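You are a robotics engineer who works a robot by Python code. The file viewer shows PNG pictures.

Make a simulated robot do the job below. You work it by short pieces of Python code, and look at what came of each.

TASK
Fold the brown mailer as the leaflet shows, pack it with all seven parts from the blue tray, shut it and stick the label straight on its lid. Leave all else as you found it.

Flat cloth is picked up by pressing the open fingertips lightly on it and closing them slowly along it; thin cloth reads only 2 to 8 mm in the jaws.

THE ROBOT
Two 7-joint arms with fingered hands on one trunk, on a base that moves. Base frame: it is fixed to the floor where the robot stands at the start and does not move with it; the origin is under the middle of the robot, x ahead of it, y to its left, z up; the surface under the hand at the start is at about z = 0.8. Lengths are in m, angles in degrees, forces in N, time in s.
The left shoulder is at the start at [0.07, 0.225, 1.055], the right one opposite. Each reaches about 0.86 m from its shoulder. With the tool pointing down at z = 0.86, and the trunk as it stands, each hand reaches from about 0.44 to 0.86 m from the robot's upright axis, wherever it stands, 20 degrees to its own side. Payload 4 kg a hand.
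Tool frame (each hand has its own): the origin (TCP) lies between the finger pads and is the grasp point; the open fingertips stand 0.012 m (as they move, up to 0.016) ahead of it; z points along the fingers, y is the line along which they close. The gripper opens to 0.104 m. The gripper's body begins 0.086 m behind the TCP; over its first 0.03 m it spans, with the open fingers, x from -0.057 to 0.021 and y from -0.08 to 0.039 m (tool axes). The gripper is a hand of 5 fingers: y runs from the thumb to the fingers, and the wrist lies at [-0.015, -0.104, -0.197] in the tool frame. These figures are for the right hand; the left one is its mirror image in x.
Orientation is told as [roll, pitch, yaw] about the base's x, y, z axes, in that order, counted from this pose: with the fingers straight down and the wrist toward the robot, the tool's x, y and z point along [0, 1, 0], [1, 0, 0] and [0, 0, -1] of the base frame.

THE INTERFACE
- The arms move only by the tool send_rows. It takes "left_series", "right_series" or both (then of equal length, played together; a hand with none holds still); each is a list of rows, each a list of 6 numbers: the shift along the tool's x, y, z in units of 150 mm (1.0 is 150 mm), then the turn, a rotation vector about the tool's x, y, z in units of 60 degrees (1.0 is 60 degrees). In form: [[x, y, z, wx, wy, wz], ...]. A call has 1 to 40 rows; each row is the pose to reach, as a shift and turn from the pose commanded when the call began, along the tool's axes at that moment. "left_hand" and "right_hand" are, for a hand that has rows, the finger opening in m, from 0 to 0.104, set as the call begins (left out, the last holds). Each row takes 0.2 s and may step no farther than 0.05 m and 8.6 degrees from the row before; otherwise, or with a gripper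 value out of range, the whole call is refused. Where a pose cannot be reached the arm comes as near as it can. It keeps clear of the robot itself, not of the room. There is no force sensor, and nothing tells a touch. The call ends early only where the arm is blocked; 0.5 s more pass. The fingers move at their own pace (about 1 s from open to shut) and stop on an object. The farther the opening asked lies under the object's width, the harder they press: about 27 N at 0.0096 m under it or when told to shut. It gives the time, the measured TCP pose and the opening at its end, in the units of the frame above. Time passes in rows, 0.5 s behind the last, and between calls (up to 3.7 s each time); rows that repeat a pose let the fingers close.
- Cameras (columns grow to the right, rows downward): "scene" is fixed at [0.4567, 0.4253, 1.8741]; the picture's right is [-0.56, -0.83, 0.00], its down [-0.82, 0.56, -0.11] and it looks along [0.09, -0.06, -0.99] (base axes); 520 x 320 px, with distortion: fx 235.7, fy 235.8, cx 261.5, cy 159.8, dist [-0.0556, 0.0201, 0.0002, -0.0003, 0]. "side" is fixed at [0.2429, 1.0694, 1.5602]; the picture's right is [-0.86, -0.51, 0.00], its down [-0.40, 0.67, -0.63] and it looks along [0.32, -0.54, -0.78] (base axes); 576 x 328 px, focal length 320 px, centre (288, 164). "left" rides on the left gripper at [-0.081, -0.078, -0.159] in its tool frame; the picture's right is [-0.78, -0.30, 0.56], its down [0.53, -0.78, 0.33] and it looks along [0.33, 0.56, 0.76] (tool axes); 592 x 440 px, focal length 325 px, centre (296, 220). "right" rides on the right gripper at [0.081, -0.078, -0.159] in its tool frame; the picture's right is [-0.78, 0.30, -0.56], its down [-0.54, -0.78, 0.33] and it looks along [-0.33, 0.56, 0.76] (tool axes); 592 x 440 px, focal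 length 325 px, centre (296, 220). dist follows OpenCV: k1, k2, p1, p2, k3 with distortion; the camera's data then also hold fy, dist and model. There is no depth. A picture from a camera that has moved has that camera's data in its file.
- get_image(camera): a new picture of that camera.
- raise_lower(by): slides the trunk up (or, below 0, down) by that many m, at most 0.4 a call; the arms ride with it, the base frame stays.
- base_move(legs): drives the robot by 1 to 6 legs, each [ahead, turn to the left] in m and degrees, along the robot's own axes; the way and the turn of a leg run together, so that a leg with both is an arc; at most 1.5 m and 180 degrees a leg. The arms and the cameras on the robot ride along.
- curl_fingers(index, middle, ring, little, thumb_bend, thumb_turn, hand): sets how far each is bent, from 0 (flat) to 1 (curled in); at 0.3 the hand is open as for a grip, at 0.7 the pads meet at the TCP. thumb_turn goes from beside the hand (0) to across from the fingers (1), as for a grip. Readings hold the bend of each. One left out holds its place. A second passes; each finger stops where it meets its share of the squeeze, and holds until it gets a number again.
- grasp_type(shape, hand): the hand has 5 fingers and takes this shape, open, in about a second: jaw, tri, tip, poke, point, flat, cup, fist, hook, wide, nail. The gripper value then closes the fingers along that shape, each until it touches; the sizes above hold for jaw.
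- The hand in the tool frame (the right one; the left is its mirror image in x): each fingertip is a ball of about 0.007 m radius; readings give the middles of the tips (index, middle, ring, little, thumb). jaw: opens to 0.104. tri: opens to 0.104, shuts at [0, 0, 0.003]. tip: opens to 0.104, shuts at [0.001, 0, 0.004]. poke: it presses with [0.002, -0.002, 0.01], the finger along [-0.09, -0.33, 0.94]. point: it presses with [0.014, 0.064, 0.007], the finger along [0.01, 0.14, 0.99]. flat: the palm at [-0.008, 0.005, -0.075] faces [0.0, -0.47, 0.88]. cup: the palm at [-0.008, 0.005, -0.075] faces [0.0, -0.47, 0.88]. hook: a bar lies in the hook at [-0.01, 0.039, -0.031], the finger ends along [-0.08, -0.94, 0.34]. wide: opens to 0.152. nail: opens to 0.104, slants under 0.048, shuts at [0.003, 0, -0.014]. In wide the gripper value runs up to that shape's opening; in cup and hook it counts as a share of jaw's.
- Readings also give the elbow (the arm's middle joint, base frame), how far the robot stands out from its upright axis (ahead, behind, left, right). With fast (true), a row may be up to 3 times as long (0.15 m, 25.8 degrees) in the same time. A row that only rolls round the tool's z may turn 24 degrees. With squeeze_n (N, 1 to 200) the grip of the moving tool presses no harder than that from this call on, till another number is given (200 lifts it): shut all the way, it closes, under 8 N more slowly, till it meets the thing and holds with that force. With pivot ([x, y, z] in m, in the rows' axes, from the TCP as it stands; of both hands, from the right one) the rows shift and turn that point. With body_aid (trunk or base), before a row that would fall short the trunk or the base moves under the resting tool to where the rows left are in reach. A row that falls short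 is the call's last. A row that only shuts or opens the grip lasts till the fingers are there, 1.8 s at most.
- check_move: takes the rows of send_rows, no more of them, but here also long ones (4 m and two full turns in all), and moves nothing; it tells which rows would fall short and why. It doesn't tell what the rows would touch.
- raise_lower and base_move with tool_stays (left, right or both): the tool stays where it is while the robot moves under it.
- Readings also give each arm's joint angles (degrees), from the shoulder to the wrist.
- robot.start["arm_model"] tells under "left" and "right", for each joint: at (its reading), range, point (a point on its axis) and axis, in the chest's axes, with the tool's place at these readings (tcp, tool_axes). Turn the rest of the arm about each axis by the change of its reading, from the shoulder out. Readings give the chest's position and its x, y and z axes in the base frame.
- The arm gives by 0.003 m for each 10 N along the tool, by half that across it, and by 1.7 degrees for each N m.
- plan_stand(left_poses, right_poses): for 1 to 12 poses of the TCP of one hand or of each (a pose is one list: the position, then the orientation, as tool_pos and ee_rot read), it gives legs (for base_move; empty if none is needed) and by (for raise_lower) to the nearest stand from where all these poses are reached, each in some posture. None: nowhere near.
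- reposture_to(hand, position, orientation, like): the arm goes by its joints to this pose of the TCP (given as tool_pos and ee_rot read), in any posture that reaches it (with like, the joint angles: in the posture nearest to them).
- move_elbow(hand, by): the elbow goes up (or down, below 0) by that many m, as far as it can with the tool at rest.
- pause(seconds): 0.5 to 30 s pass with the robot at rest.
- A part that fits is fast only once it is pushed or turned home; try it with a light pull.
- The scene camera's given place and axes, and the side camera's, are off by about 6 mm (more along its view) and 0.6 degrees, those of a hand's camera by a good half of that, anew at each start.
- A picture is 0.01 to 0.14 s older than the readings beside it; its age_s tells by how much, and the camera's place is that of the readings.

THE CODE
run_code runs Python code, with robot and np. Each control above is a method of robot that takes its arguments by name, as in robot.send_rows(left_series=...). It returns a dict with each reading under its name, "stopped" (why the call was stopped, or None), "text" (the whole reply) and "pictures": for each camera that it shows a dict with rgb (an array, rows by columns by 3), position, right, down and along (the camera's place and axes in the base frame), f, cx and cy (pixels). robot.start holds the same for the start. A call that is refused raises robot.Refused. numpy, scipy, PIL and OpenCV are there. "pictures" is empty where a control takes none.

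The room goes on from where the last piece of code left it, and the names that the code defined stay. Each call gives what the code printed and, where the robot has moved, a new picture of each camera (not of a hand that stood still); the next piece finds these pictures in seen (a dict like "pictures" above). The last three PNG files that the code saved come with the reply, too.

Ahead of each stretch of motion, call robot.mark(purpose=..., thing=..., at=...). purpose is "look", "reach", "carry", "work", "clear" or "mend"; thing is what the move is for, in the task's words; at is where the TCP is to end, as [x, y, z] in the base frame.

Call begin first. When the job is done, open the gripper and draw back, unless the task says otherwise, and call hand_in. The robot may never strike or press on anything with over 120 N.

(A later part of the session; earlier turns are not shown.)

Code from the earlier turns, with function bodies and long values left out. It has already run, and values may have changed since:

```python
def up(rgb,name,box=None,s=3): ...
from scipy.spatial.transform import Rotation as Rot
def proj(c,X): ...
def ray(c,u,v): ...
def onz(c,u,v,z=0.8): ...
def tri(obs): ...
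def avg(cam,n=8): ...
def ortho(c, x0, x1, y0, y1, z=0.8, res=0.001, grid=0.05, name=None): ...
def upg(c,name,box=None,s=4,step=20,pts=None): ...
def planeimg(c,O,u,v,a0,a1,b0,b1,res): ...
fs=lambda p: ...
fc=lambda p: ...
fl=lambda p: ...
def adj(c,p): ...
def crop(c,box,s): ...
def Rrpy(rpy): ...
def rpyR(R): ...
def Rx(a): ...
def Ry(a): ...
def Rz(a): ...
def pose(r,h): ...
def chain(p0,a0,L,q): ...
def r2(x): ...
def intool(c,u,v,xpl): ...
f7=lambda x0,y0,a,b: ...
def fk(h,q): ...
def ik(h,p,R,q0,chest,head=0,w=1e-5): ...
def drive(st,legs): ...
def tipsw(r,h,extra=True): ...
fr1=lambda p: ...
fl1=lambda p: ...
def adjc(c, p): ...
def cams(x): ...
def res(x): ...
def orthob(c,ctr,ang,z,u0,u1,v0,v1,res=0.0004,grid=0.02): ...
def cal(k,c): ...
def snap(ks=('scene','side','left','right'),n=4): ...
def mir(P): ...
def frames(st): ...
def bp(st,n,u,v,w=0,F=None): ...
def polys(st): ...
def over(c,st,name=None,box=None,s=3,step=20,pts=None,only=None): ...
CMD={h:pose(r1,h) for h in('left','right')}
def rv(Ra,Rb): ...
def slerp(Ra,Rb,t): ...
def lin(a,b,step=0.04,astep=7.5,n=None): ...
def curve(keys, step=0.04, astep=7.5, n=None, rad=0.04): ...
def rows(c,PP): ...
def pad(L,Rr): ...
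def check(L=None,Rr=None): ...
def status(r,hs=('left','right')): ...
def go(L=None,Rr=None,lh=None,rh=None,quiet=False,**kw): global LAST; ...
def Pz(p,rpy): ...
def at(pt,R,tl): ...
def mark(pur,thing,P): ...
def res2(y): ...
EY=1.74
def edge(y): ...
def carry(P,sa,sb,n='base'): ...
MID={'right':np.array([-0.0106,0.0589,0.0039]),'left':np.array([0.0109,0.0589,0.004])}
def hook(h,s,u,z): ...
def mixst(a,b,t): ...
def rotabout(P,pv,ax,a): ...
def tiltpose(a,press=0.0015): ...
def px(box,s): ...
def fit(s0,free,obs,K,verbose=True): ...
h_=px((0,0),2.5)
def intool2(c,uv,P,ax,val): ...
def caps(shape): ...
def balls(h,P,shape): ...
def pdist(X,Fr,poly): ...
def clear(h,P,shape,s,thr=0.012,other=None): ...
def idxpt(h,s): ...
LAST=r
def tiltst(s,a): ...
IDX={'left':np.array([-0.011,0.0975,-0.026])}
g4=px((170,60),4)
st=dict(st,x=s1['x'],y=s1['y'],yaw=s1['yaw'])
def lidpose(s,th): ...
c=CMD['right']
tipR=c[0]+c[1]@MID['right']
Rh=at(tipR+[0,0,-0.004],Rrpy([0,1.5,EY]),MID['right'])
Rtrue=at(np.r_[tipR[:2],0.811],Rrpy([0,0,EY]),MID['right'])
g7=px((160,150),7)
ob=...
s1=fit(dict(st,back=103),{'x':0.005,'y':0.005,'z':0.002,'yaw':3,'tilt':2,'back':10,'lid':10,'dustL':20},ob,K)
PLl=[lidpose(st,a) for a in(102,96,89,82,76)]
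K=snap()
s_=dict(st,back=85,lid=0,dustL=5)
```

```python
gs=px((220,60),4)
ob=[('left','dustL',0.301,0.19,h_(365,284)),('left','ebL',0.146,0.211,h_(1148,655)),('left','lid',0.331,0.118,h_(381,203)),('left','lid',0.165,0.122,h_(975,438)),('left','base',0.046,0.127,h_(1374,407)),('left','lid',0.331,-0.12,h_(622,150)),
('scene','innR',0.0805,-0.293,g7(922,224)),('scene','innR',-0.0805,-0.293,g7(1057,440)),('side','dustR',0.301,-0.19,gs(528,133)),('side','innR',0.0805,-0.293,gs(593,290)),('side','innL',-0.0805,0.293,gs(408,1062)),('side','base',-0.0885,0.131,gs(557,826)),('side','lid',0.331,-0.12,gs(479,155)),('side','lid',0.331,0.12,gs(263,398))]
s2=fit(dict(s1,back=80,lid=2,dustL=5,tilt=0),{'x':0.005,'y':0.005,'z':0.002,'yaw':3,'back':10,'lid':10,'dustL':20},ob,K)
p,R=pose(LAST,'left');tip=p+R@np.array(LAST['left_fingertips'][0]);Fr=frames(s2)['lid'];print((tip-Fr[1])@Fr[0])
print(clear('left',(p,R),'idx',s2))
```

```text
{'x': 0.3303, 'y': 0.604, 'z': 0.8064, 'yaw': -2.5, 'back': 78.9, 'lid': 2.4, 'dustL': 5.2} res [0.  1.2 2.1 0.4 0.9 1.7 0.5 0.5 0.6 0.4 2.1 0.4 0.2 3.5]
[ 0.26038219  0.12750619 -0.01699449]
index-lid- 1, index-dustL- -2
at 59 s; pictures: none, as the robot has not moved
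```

```python
st=dict(st,x=0.330,y=0.6035,yaw=-2.4)
print(clear('right',Rtrue,0.104,dict(st,back=114,lid=8,dustL=10),0.02))
PLl=[lidpose(st,a) for a in(83,90,97,104,110,115,118,119)]
mark('work','mailer back wall',PLl[-1])
r=go(PLl,None,quiet=True)
K=snap(('left','scene'));s_=dict(st,back=114,lid=8,dustL=10);over(K['left'],s_,'a.png',None,2);status(r)
PLl=[lidpose(st,a) for a in(115,109,102,95,88,83)]
P=PLl[-1];PLl+=lin(P,(P[0]+[0.0,0.085,0.005],Rrpy([12,-20,-88])),n=3)
mark('clear','mailer back wall',PLl[-1])
r=go(PLl,None)
K=snap();s_=dict(st,back=89,lid=2,dustL=5);over(K['side'],s_,'b.png',(220,60,460,328),4);over(K['left'],s_,'c.png',None,2.5);
```

```text
index-base+ -0, middle-base+ -1, ring-base+ 3, thumb-base+ -0, thumb-front+ 5, middle-back+ 5, ring-back+ 5, little-back+ 15, palm-lid+ 8, index-lid+ 19, middle-lid+ 9, ring-lid+ 7, little-lid+ 14, middle-TABLE 1
l tcp [0.3715 0.8116 0.9117] [29.6, -19.6, -102.9] err mm [0.2 0.9 1.6] deg [-0.   0.3 -0.2] gap 0.0568 q [14.7, 42.4, -15.8, 102.4, 100.4, -69.5, -94.8] 
   tips [[-0.0125, 0.1017, -0.0328], [0.0101, -0.008, -0.058], [0.0252, -0.0099, -0.0626], [0.0369, -0.0096, -0.0658], [-0.0179, 0.0308, -0.0269]]
r tcp [0.3122 0.5875 0.8152] [0.3, -0.1, 1.9] err mm [-0.9 -0.4  6.1] deg [ 0.4 -1.6  0.2] gap 0.104 q [29.0, 26.4, -69.9, 119.3, 1.2, -92.3, 73.1] 
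   tips [[0.006, 0.0592, 0.003], [-0.0109, 0.0594, 0.0037], [-0.0274, 0.0585, 0.0004], [-0.043, 0.0575, -0.0191], [0.0002, -0.0599, 0.0015]]
t 60.8 stopped None chest [-0.1, 0.6136, 1.2241]
l tcp [0.4787 0.8813 0.9302] [12.2, -20.3, -88.3] err mm [-1.8  0.3  3.2] deg [-0.3 -0.2 -0.2] gap 0.0501 q [41.6, 37.5, -24.5, 69.1, 100.4, -82.6, -86.6] 
   tips [[-0.0119, 0.0962, -0.0246], [0.0101, -0.008, -0.058], [0.0252, -0.0099, -0.0626], [0.0369, -0.0096, -0.0658], [-0.0179, 0.0308, -0.0269]]
r tcp [0.3123 0.5874 0.8151] [0.3, 0.0, 1.9] err mm [-0.8 -0.5  6. ] deg [ 0.3 -1.5  0.2] gap 0.104 q [29.0, 26.4, -69.9, 119.2, 1.2, -92.3, 73.1] 
   tips [[0.006, 0.0592, 0.003], [-0.0109, 0.0594, 0.0037], [-0.0274, 0.0585, 0.0004], [-0.043, 0.0575, -0.0191], [0.0002, -0.0599, 0.0015]]
t 63.7 stopped None chest [-0.1, 0.6136, 1.2242]
at 64 s; pictures: scene, left, side, a.png, b.png, c.png
```

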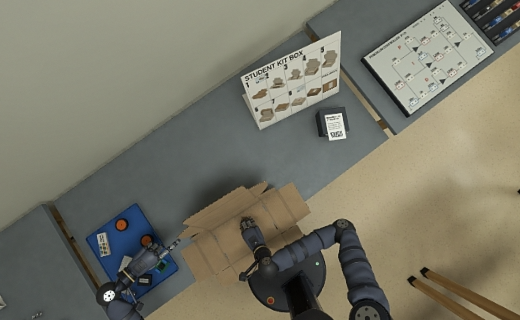

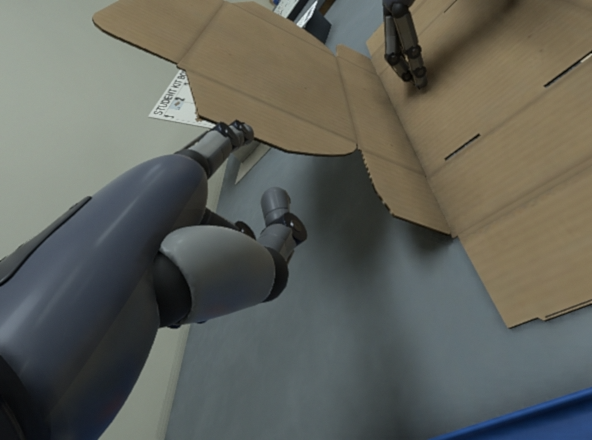

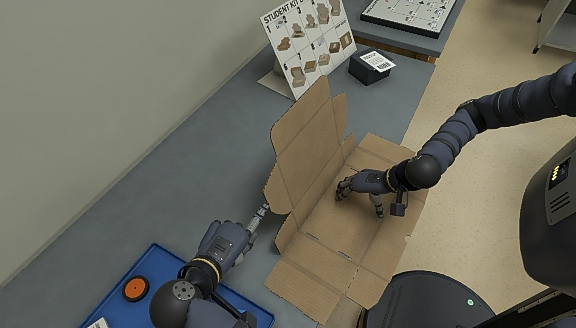

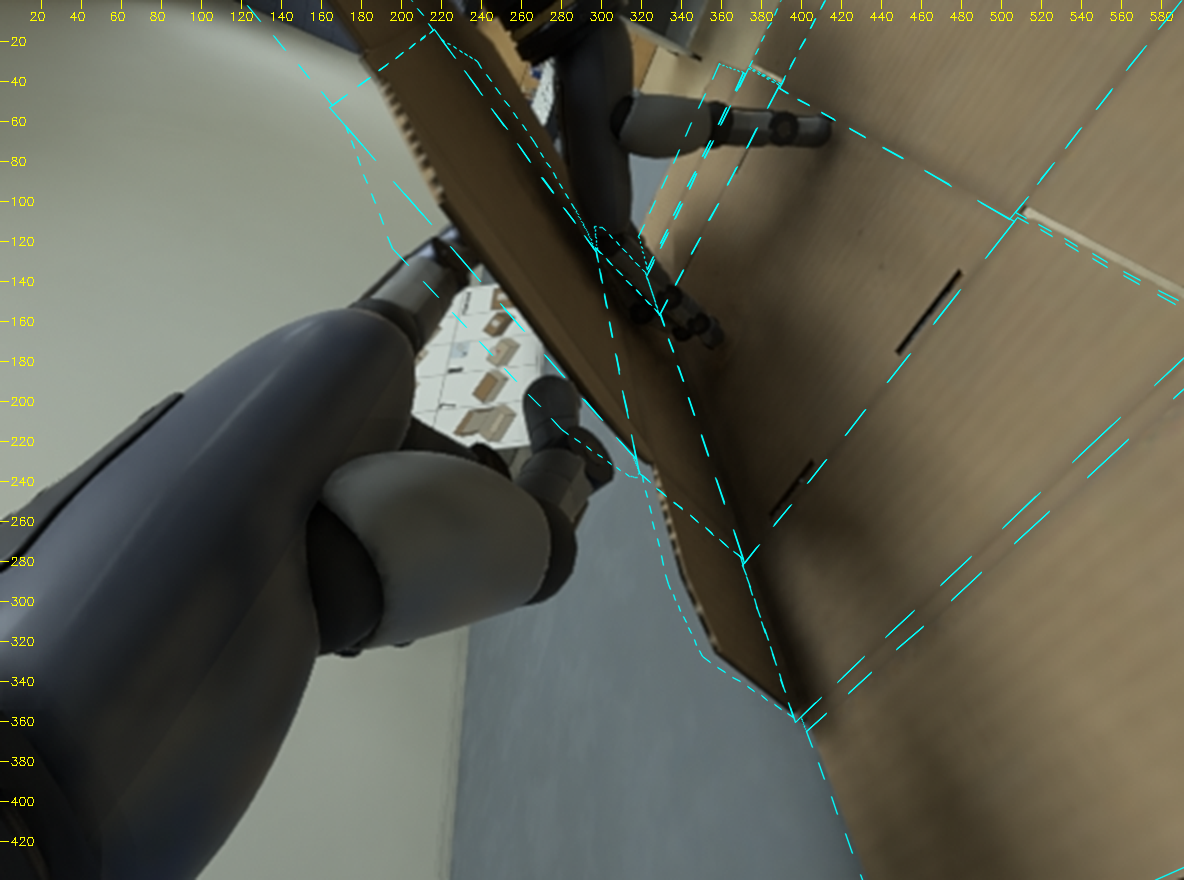

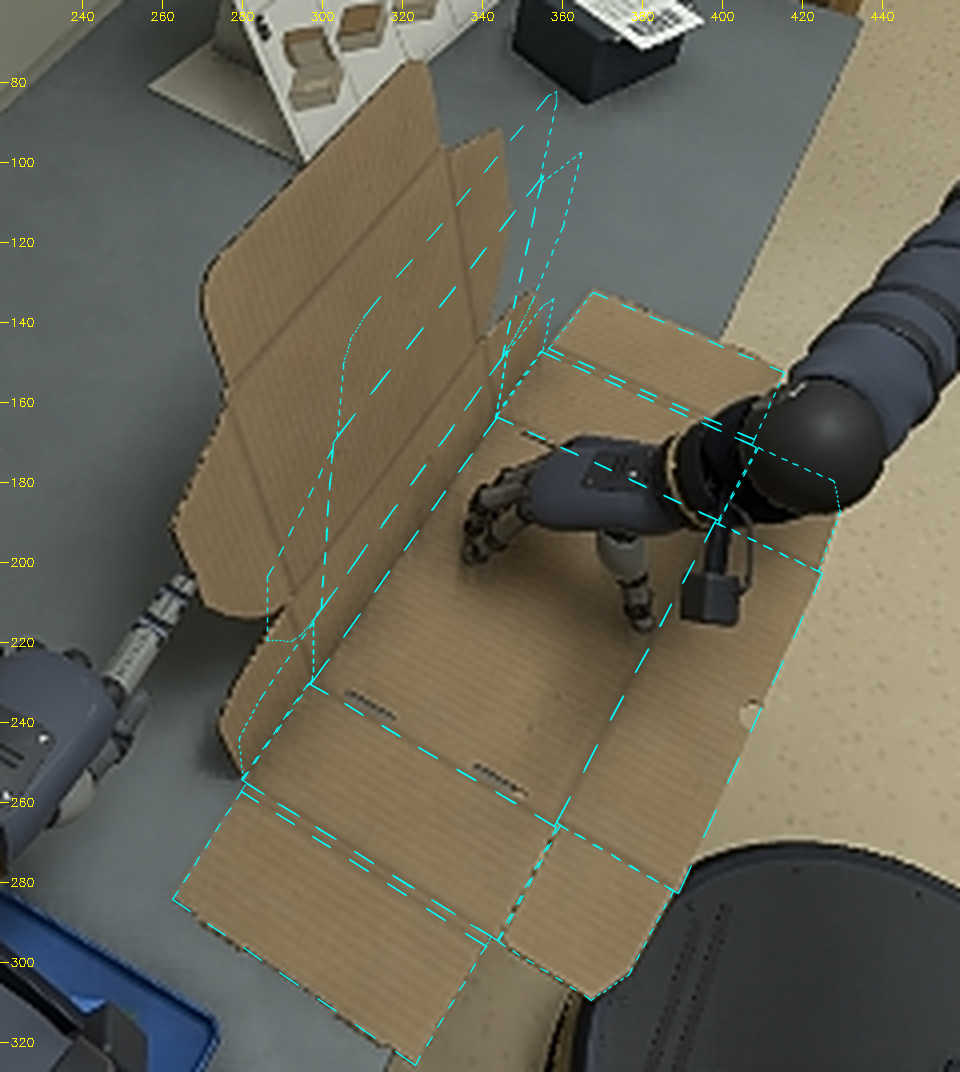

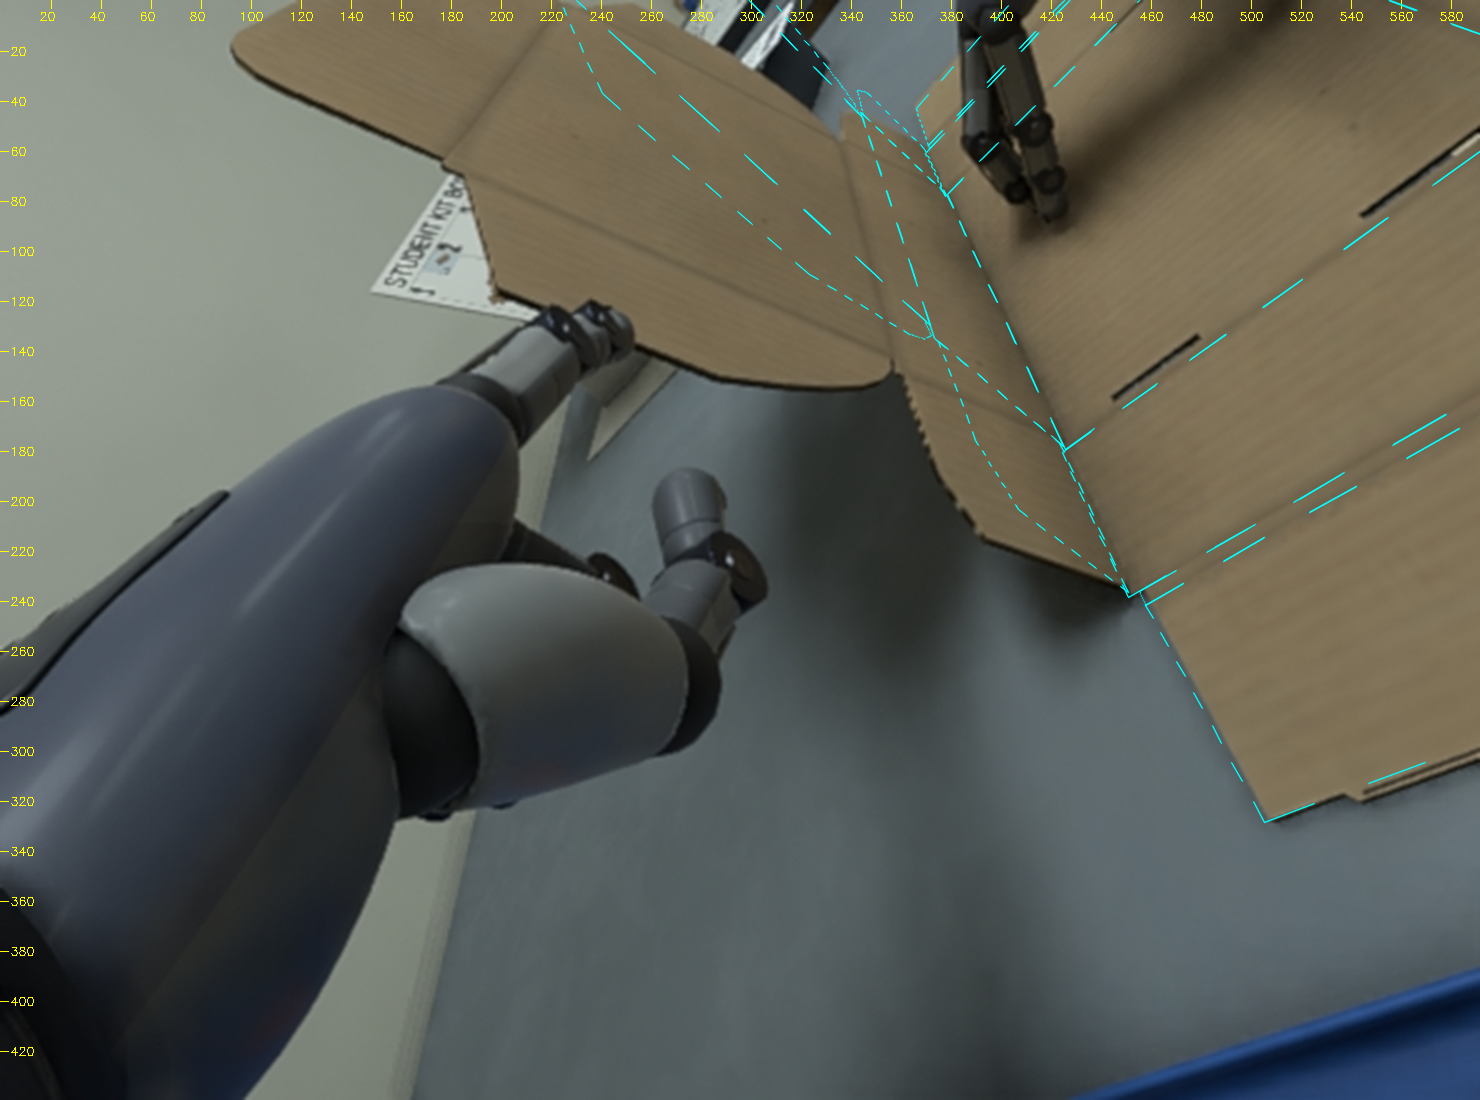

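```python
ob=[('left','dustL',0.301,0.19,h_(499,287)),('left','ebL',0.146,0.211,h_(984,535)),('left','lid',0.331,0.118,h_(444,160)),('left','lid',0.165,0.122,h_(891,362)),('left','base',0.046,0.127,h_(1157,368)),('left','innL',0.0805,0.293,h_(1272,818)),
('side','dustR',0.301,-0.19,gs(501,128)),('side','innR',0.0805,-0.293,gs(593,290)),('side','innL',-0.0805,0.293,gs(413,1062)),('side','base',-0.0885,0.131,gs(557,826)),('side','lid',0.331,-0.12,gs(444,148)),('side','lid',0.331,0.12,gs(226,388)),('side','dustL',0.301,0.19,gs(171,525))]
st=fit(dict(st,back=75,lid=2,dustL=5,tilt=0),{'x':0.003,'y':0.003,'yaw':2,'back':10,'lid':10,'dustL':20},ob,K)
mark('reach','mailer front wall',CMD['left'])
r=robot.grasp_type(shape='flat',hand='left');LAST=r;print(r['left_bend'],r['left_fingertips'])
```

```text
{'x': 0.3299, 'y': 0.6024, 'yaw': -2.5, 'back': 75.0, 'lid': -0.6, 'dustL': 4.6} res [1.5 0.5 2.6 0.4 1.5 2.2 0.6 0.5 0.8 0.9 0.1 2.5 1.3]
[0.0, 0.03, 0.05, 0.16, 0.33, 0.23] [[-0.0119, 0.0962, -0.0246], [0.0107, 0.1026, -0.0152], [0.0335, 0.0929, -0.0194], [0.0559, 0.067, -0.0282], [-0.0419, 0.0559, -0.0474]]
at 65 s; pictures: scene, left, side
```

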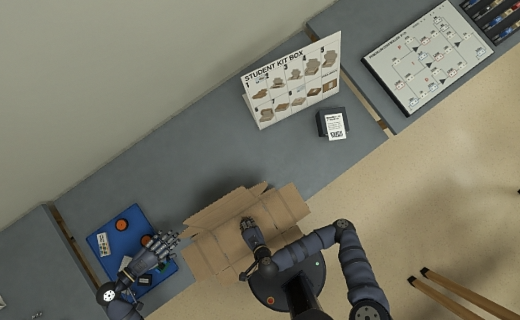

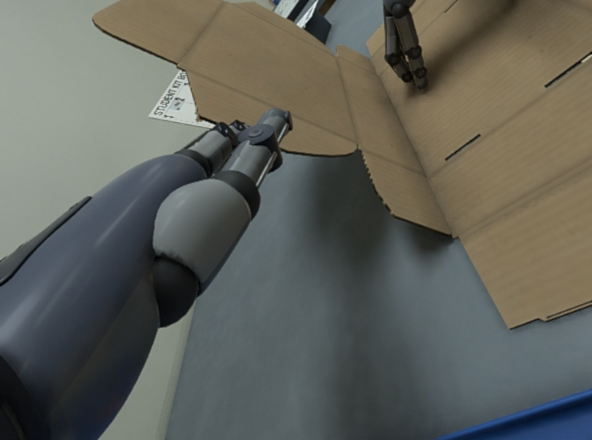

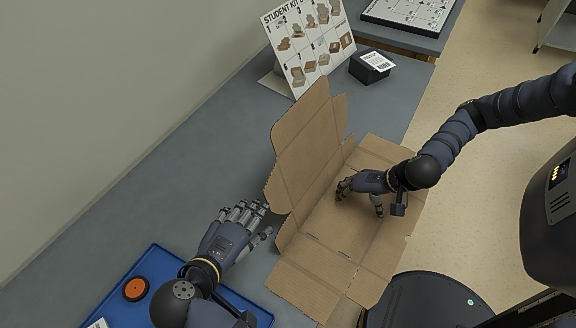

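```python
_caps=caps
def caps(shape):
    if shape!='flat': return _caps(shape)
    C=_caps('idx')[:7]
    def ch(n,P,rs): 
        for i in range(len(P)-1): C.append((n,P[i],P[i+1],rs[i]))
    ch('index',[(0.011,0.026,-0.08),(0.0115,0.065,-0.050),(0.0118,0.0965,-0.0249)],[0.0095,0.0075])
    ch('middle',[(-0.011,0.026,-0.08),(-0.011,0.066,-0.048),(-0.0107,0.1026,-0.0152)],[0.0095,0.0075])
    ch('ring',[(-0.034,0.02,-0.085),(-0.034,0.059,-0.053),(-0.0335,0.0929,-0.0194)],[0.0095,0.0075])
    ch('little',[(-0.054,0.011,-0.09),(-0.055,0.043,-0.06),(-0.056,0.067,-0.028)],[0.009,0.0075])
    ch('thumb',[(0.012,-0.025,-0.095),(0.035,0.01,-0.07),(0.042,0.056,-0.047)],[0.016,0.01])
    return C
FM={'left':np.array([0.0107,0.1026,-0.0152])};FM['right']=FM['left']*[-1,1,1]
def holdpose(s,u,v,yaw,press,h='right'):
    p=bp(s,'base',u,v);p[2]=0.8147-press
    return (p,Rrpy([0,-0.6,s['yaw']+yaw]))
Rh=holdpose(st,0.0,0.02,85,0.009);Rt=holdpose(st,0.0,0.02,85,0)
def frontpose(s,th,w=-0.0105):
    rr=np.interp(th,[0,35,70,150],[0.055,0.056,0.063,0.063]);pit=np.interp(th,[0,45,90,140],[-48,-42,-27,-2])
    return at(bp(dict(s,front=th),'front',-0.0865-rr,0.055,w),Rrpy([0,pit,s['yaw']-8]),FM['left'])
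q=np.array(LAST['left_joint angles']);ch_=np.array(LAST['chest position'])
for th in(0,20,45,70,90,115,135,142):
    P=frontpose(st,th);s_=dict(st,front=th)
    print(th,P[0].round(3),clear('left',P,'flat',s_,0.006,other=('right',Rt,0.104)),'| R',clear('right',Rt,0.104,s_,0.012).replace('index-base+ -0, middle-base+ -0, ring-base+ 3, thumb-base+ -0,',''))
c=CMD['left'];F0=frontpose(st,0,-0.024)
keys=[c,at([0.36,0.86,0.93],Rrpy([0,-25,-60]),FM['left']),at([0.16,0.76,0.88],Rrpy([0,-38,-28]),FM['left']),at([0.115,0.685,0.785],Rrpy([0,-46,-14]),FM['left']),F0]
PLl=curve(keys,step=0.04,rad=0.05)
c=CMD['right'];PRr=curve([c,(c[0]+[0,0,0.035],c[1]),(Rt[0]+[0,0,0.028],Rt[1]),Rt],n=len(PLl)-2,rad=0.015)+lin(Rt,Rh,n=2)
for a,b in zip(PLl,PRr): print(clear('left',a,'flat',st,0.015,other=('right',b,0.104)),'|',clear('right',b,0.104,st,0.004))
check(PLl,PRr)
check(PLl+[frontpose(st,a) for a in range(0,143,10)])
```

```text
0 [0.133 0.663 0.708] index-front- -1, middle-front- 1, ring-front- 5 | R index-base+ 0, middle-base+ -1, ring-base+ 3, thumb-base+ -1, thumb-TABLE 1
20 [0.128 0.664 0.73 ] index-front- 4, middle-front- 1 | R index-base+ 0, middle-base+ -1, ring-base+ 3, thumb-base+ -1, thumb-TABLE 1
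45 [0.131 0.665 0.759] middle-front- 1 | R index-base+ 0, middle-base+ -1, ring-base+ 3, thumb-base+ -1, thumb-TABLE 1
70 [0.137 0.666 0.791] middle-front- 1 | R index-base+ 0, middle-base+ -1, ring-base+ 3, thumb-base+ -1, thumb-TABLE 1
90 [0.15  0.666 0.808] middle-front- 1 | R index-base+ 0, middle-base+ -1, ring-base+ 3, thumb-base+ -1, thumb-TABLE 1
115 [0.167 0.667 0.826] middle-front- 1 | R index-base+ 0, middle-base+ -1, ring-base+ 3, thumb-base+ -1, thumb-TABLE 1
135 [0.182 0.667 0.834] middle-front- 1, middle-OTHER.index 27 | R index-base+ 0, middle-base+ -1, ring-base+ 3, thumb-base+ -1, thumb-front+ 12, thumb-TABLE 1
142 [0.187 0.667 0.833] middle-front- 1, middle-OTHER.index 22 | R index-base+ 0, middle-base+ -1, ring-base+ 3, thumb-base+ -1, index-front+ 10, thumb-front+ 7, thumb-TABLE 1
middle-dustL- 8 | 
 | 
 | 
 | 
 | 
 | 
 | 
 | 
 | 
 | 
 | 
 | 
 | 
 | 
 | index-base+ 0, middle-base+ -1, ring-base+ 3, thumb-base+ -1, thumb-TABLE 1
 | index-base+ -4, middle-base+ -5, ring-base+ -1, thumb-base+ -5, thumb-TABLE -3
index-front- 13, middle-front- 14 | index-base- -7, middle-base- -6, ring-base+ -6, thumb-base- -8, thumb-TABLE -8
17 rows: left hand would fall short: row 16, 17 (row 16: the arm would meet the robot's body; short by 0.014 m and 1.0 degrees; another posture of the arm reaches the last pose; with body_aid the robot looks for a place from which the rows are in reach)
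left fingertips at the last pose, as now bent (base frame): [[0.176, 0.643, 0.783], [0.19, 0.663, 0.783], [0.185, 0.687, 0.778], [0.166, 0.714, 0.766], [0.126, 0.622, 0.77]]
right fingertips at the last pose, as now bent (base frame): [[0.331, 0.683, 0.806], [0.348, 0.68, 0.805], [0.365, 0.678, 0.809], [0.379, 0.674, 0.828], [0.322, 0.564, 0.805]]
32 rows: left hand would fall short: row 16, 17, 18, 19, 20, 21, 22, 23, 31, 32 (row 16: the arm would meet the robot's body; short by 0.014 m and 1.0 degrees; another posture of the arm reaches the last pose; with body_aid the robot looks for a place from which the rows are in reach)
left fingertips at the last pose, as now bent (base frame): [[0.276, 0.638, 0.864], [0.287, 0.659, 0.856], [0.281, 0.683, 0.859], [0.261, 0.71, 0.867], [0.23, 0.616, 0.886]]
at 65 s; pictures: scene, side
```

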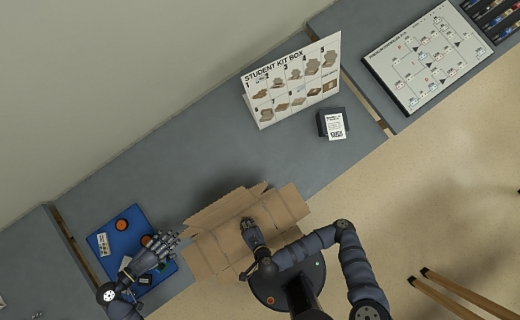

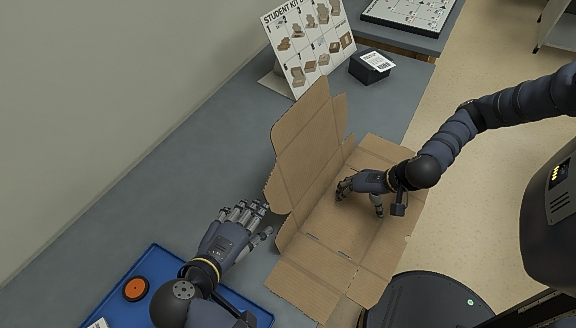

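```python
def mkfront(yaw,vv):
    def frontpose(s,th,w=-0.0105):
        rr=np.interp(th,[0,35,70,150],[0.057,0.058,0.063,0.063]);pit=np.interp(th,[0,45,90,140],[-47,-42,-27,-4])
        return at(bp(dict(s,front=th),'front',-0.0865-rr,vv,w),Rrpy([0,pit,s['yaw']+yaw]),FM['left'])
    return frontpose
for yaw,vv in((-18,0.06),(-24,0.06),(-30,0.06)):
    frontpose=mkfront(yaw,vv);F0=frontpose(st,0,-0.026);c=CMD['left']
    keys=[c,at([0.36,0.86,0.93],Rrpy([0,-25,-60]),FM['left']),at([0.16,0.77,0.88],Rrpy([0,-38,-38]),FM['left']),at([0.122,0.70,0.782],Rrpy([0,-46,yaw-6]),FM['left']),F0]
    PLl=curve(keys,step=0.04,rad=0.05)
    c=CMD['right'];PRr=curve([c,(c[0]+[0,0,0.035],c[1]),(Rt[0]+[0,0,0.028],Rt[1]),Rt],n=len(PLl)-2,rad=0.015)+lin(Rt,Rh,n=2)
    L_,R_=pad(PLl+[frontpose(st,a) for a in range(0,143,10)],PRr)
    print(yaw,len(L_),robot.check_move(left_series=rows(CMD['left'],L_),right_series=rows(CMD['right'],R_))['text'].split('\n')[0])
```

```text
-18 31 left hand would fall short: row 31 (row 31: joint 5 at its end (1 is at the shoulder); short by 0.005 m and 3.0 degrees; another posture of the arm reaches the last pose; with body_aid the robot looks for a place from which the rows are in reach)
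-24 31 left hand would fall short: row 31 (row 31: joint 5 at its end (1 is at the shoulder); short by 0.009 m and 6.0 degrees; another posture of the arm reaches the last pose; with body_aid the robot looks for a place from which the rows are in reach)
-30 31 left hand would fall short: row 31 (row 31: joint 5 at its end (1 is at the shoulder); short by 0.009 m and 5.0 degrees; another posture of the arm reaches the last pose; with body_aid the robot looks for a place from which the rows are in reach)
at 65 s; pictures: scene, side
```

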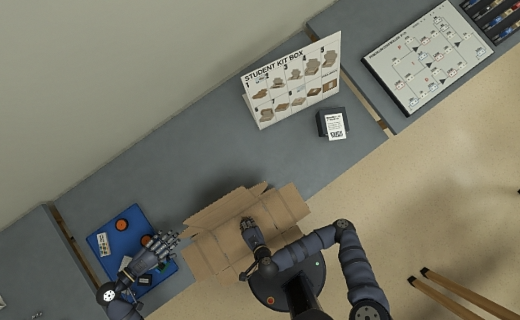

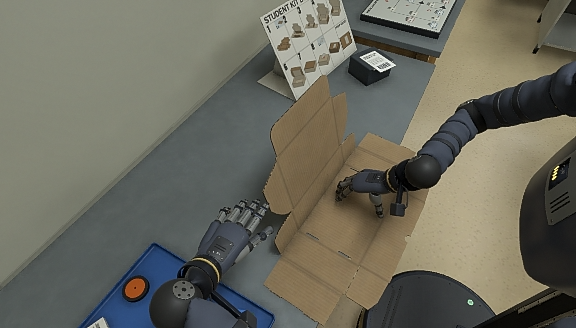

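```python
def mkfront(yaw,vv,pe):
    def frontpose(s,th,w=-0.0105):
        rr=np.interp(th,[0,35,70,150],[0.057,0.058,0.063,0.063]);pit=np.interp(th,[0,45,90,140],[-47,-42,-32,pe])
        return at(bp(dict(s,front=th),'front',-0.0865-rr,vv,w),Rrpy([0,pit,s['yaw']+yaw]),FM['left'])
    return frontpose
def chk(L_=None,R_=None):
    L_,R_=pad(L_,R_);kw={}
    if L_: kw['left_series']=rows(CMD['left'],L_)
    if R_: kw['right_series']=rows(CMD['right'],R_)
    t=robot.check_move(**kw)['text'].split('\n')[0];print(len(L_ or R_),t);return t.startswith('every')
for pe in(-22,-16):
    yaw=-17;frontpose=mkfront(yaw,0.06,pe);F0=frontpose(st,0,-0.026);c=CMD['left']
    keys=[c,at([0.36,0.86,0.93],Rrpy([0,-25,-60]),FM['left']),at([0.16,0.77,0.88],Rrpy([0,-38,-38]),FM['left']),at([0.122,0.70,0.782],Rrpy([0,-46,yaw-6]),FM['left']),F0]
    PLl=curve(keys,step=0.04,rad=0.05)
    c=CMD['right'];PRr=curve([c,(c[0]+[0,0,0.035],c[1]),(Rt[0]+[0,0,0.028],Rt[1]),Rt],n=len(PLl)-2,rad=0.015)+lin(Rt,Rh,n=2)
    chk(PLl+[frontpose(st,a) for a in list(range(0,151,10))+[130,110,90,75]],PRr)
    for th in(0,30,90,145): print(clear('left',frontpose(st,th),'flat',dict(st,front=th),0.008))
```

```text
36 every row is in reach
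index-front- -1, middle-front- 1, ring-front- 5
index-front- 7, middle-front- 1, ring-front- 6
middle-front- 1, ring-front- 4
middle-front- 1, ring-front- 3
36 every row is in reach
index-front- -1, middle-front- 1, ring-front- 5
index-front- 7, middle-front- 1, ring-front- 6
middle-front- 1, ring-front- 4
middle-front- 1, ring-front- 4
at 65 s; pictures: scene, side
```

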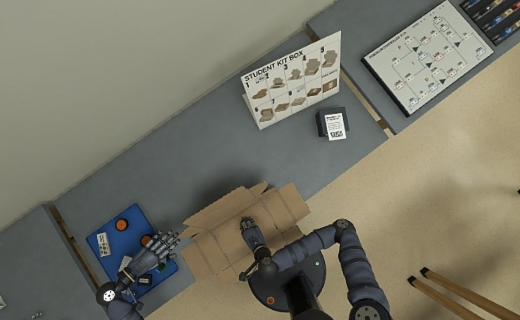

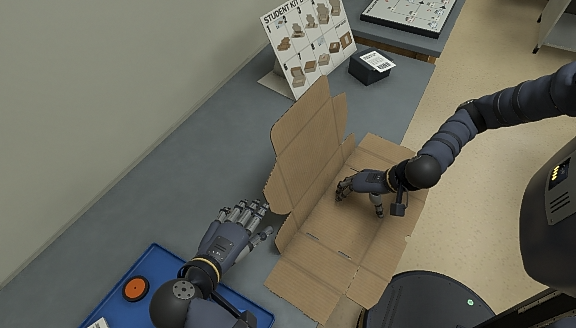

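```python
mark('reach','mailer front wall',PLl[-1])
r=go(PLl,PRr)
K=snap();over(K['side'],st,'a.png',(220,60,480,328),4);over(K['left'],st,'b.png',None,2);over(K['right'],st,'c.png',None,2);
```

```text
l tcp [0.1291 0.6793 0.6932] [-0.5, -47.1, -19.2] err mm [-1.   1.3 -0.4] deg [-0.4  0.  -0.1] gap 0.0002 q [-47.2, -3.5, -9.1, 90.5, 152.3, -40.4, -169.3] 
   tips [[-0.0119, 0.0962, -0.0246], [0.0113, 0.1059, -0.0191], [0.0322, 0.0966, -0.0236], [0.0551, 0.0765, -0.0356], [-0.0408, 0.0575, -0.0471]]
r tcp [0.3303 0.6237 0.8131] [-0.7, -1.6, 82.9] err mm [-0.5  1.3  7.4] deg [ 0.9 -0.8  0.4] gap 0.0986 q [51.7, 35.1, -81.5, 103.5, 66.1, -46.0, -16.5] 
   tips [[0.006, 0.0592, 0.003], [-0.0109, 0.0594, 0.0037], [-0.0274, 0.0585, 0.0004], [-0.043, 0.0575, -0.0191], [0.0002, -0.0599, 0.0008]]
t 69.1 stopped None chest [-0.1002, 0.6114, 1.2256]
at 69 s; pictures: scene, right, left, side, a.png, b.png, c.png
```

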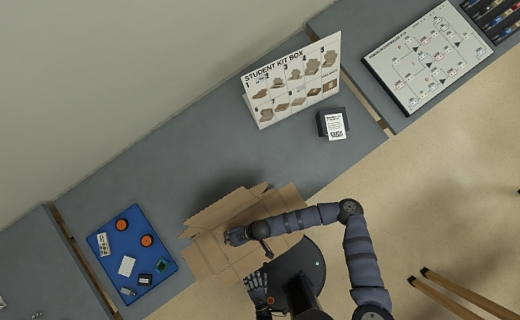

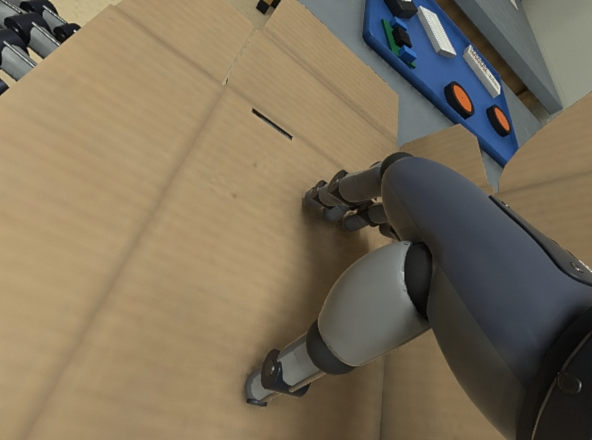

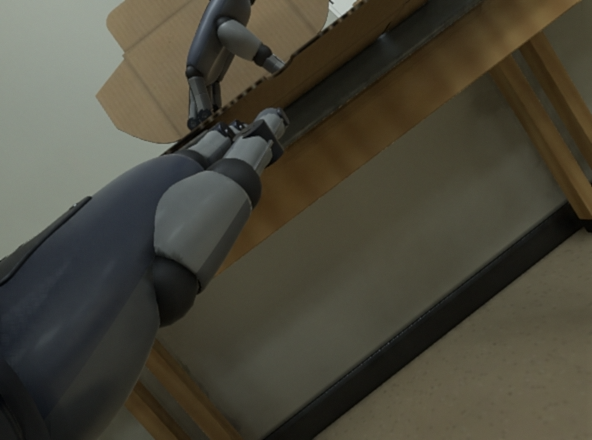

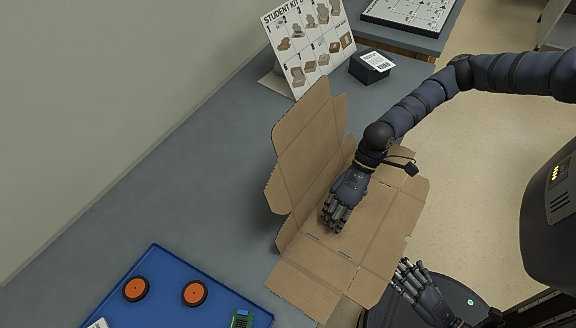

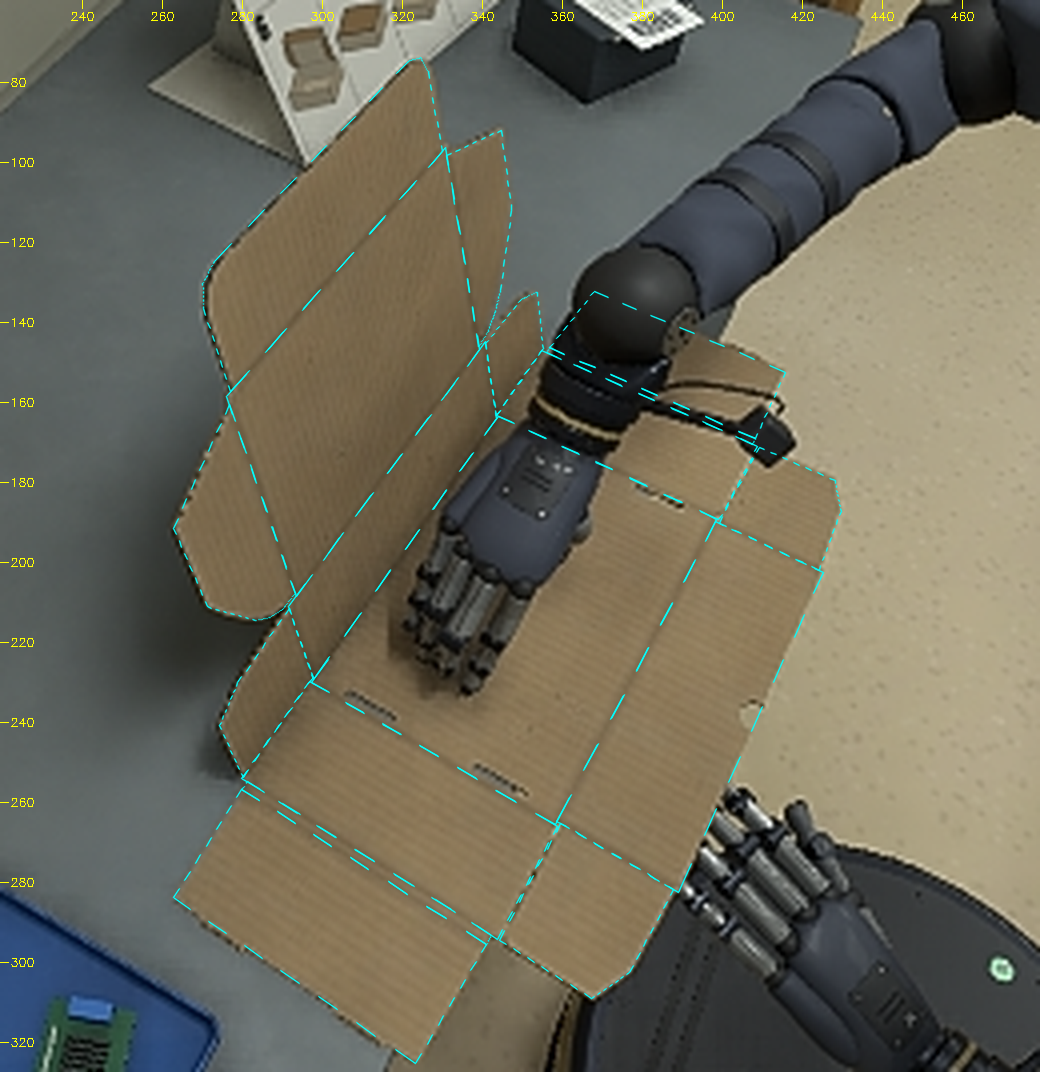

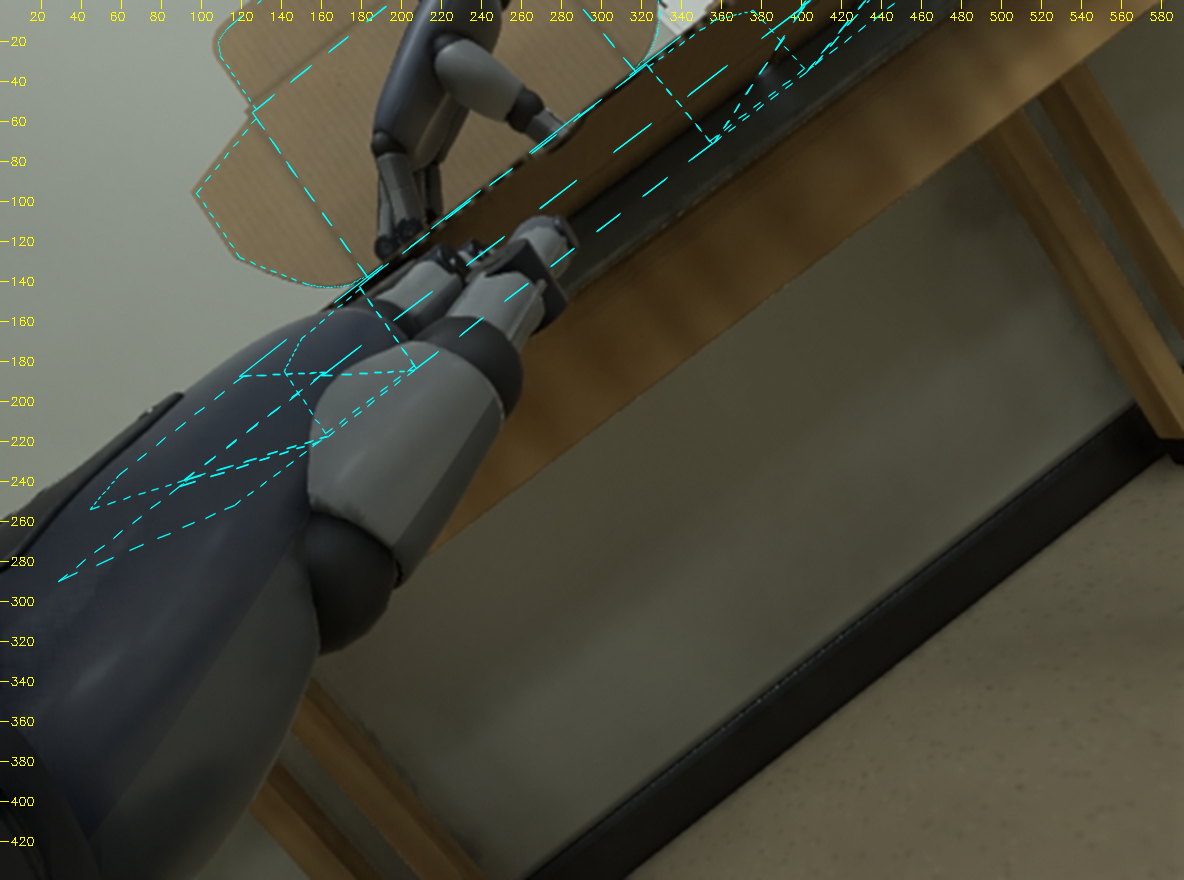

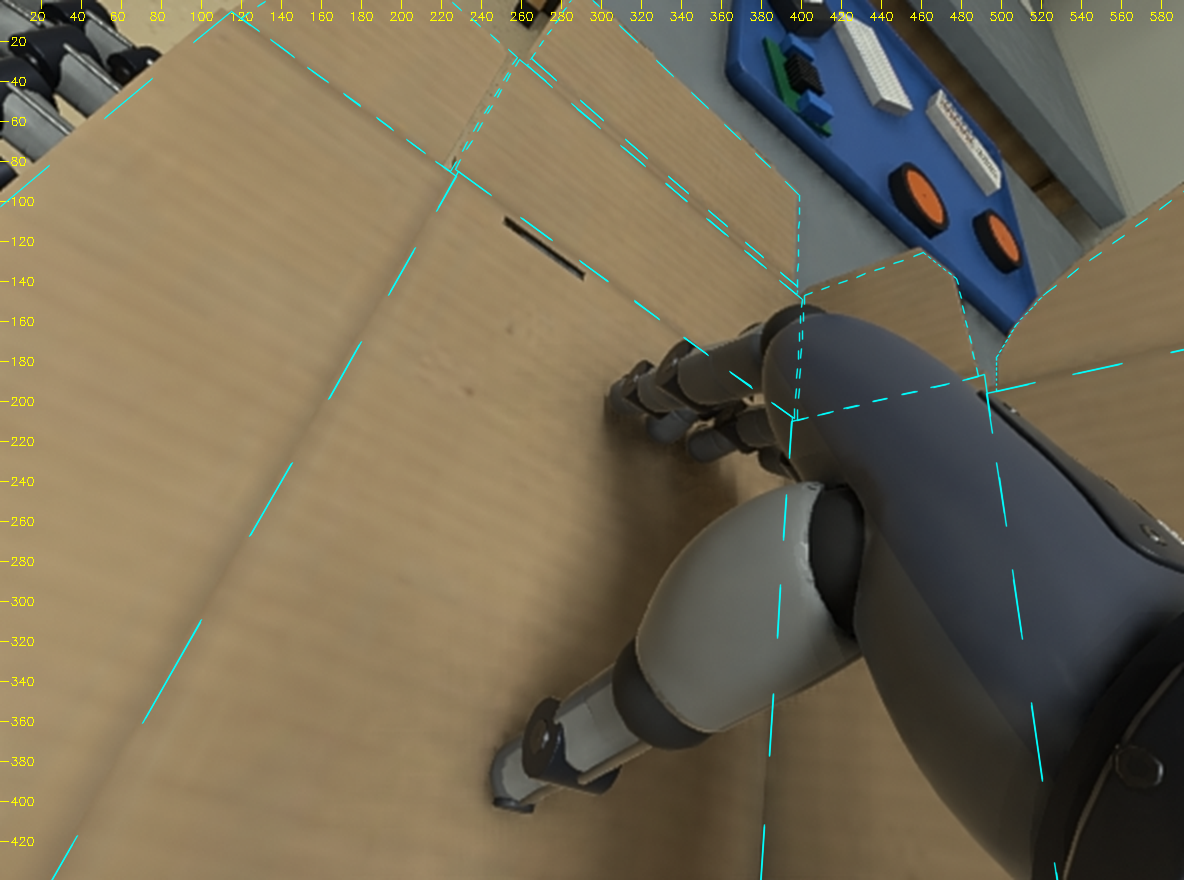

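```python
FM={'left':np.array([0.0113,0.1055,-0.0187])};FM['right']=FM['left']*[-1,1,1]
frontpose=mkfront(-17,0.06,-18)
Rh=holdpose(st,0.0,0.02,85,0.012)
PLl=[frontpose(st,0,-0.016)]+[frontpose(st,a) for a in(3,10,18,26,34,43,52,61,70)]
if chk(PLl,[Rh]):
    mark('work','mailer front wall',PLl[-1])
    r=go(PLl,[Rh])
    K=snap();s_=dict(st,front=65);over(K['side'],s_,'a.png',(220,60,480,328),4);over(K['left'],s_,'b.png',None,2);over(K['right'],s_,'c.png',None,2);
```

```text
10 every row is in reach
l tcp [0.1408 0.6816 0.7858] [-0.3, -36.5, -19.4] err mm [-0.6  0.3  2.9] deg [-0.2  0.  -0.1] gap 0.0002 q [-56.7, 3.0, -17.0, 120.5, 136.7, -9.3, -151.9] 
   tips [[-0.0119, 0.0962, -0.0246], [0.008, 0.11, -0.0235], [0.0317, 0.099, -0.0253], [0.0551, 0.0765, -0.0356], [-0.0408, 0.0575, -0.0471]]
r tcp [0.3327 0.6239 0.8118] [-1.0, -1.6, 82.8] err mm [1.9 1.5 9.1] deg [ 0.9 -1.1  0.2] gap 0.0985 q [51.5, 35.0, -81.5, 103.1, 65.8, -45.6, -16.7] 
   tips [[0.006, 0.0592, 0.003], [-0.0118, 0.0595, 0.0044], [-0.0274, 0.0585, 0.0004], [-0.043, 0.0575, -0.0191], [0.0002, -0.0577, 0.0025]]
t 71.6 stopped None chest [-0.1013, 0.6113, 1.226]
at 72 s; pictures: scene, left, side, a.png, b.png, c.png
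```

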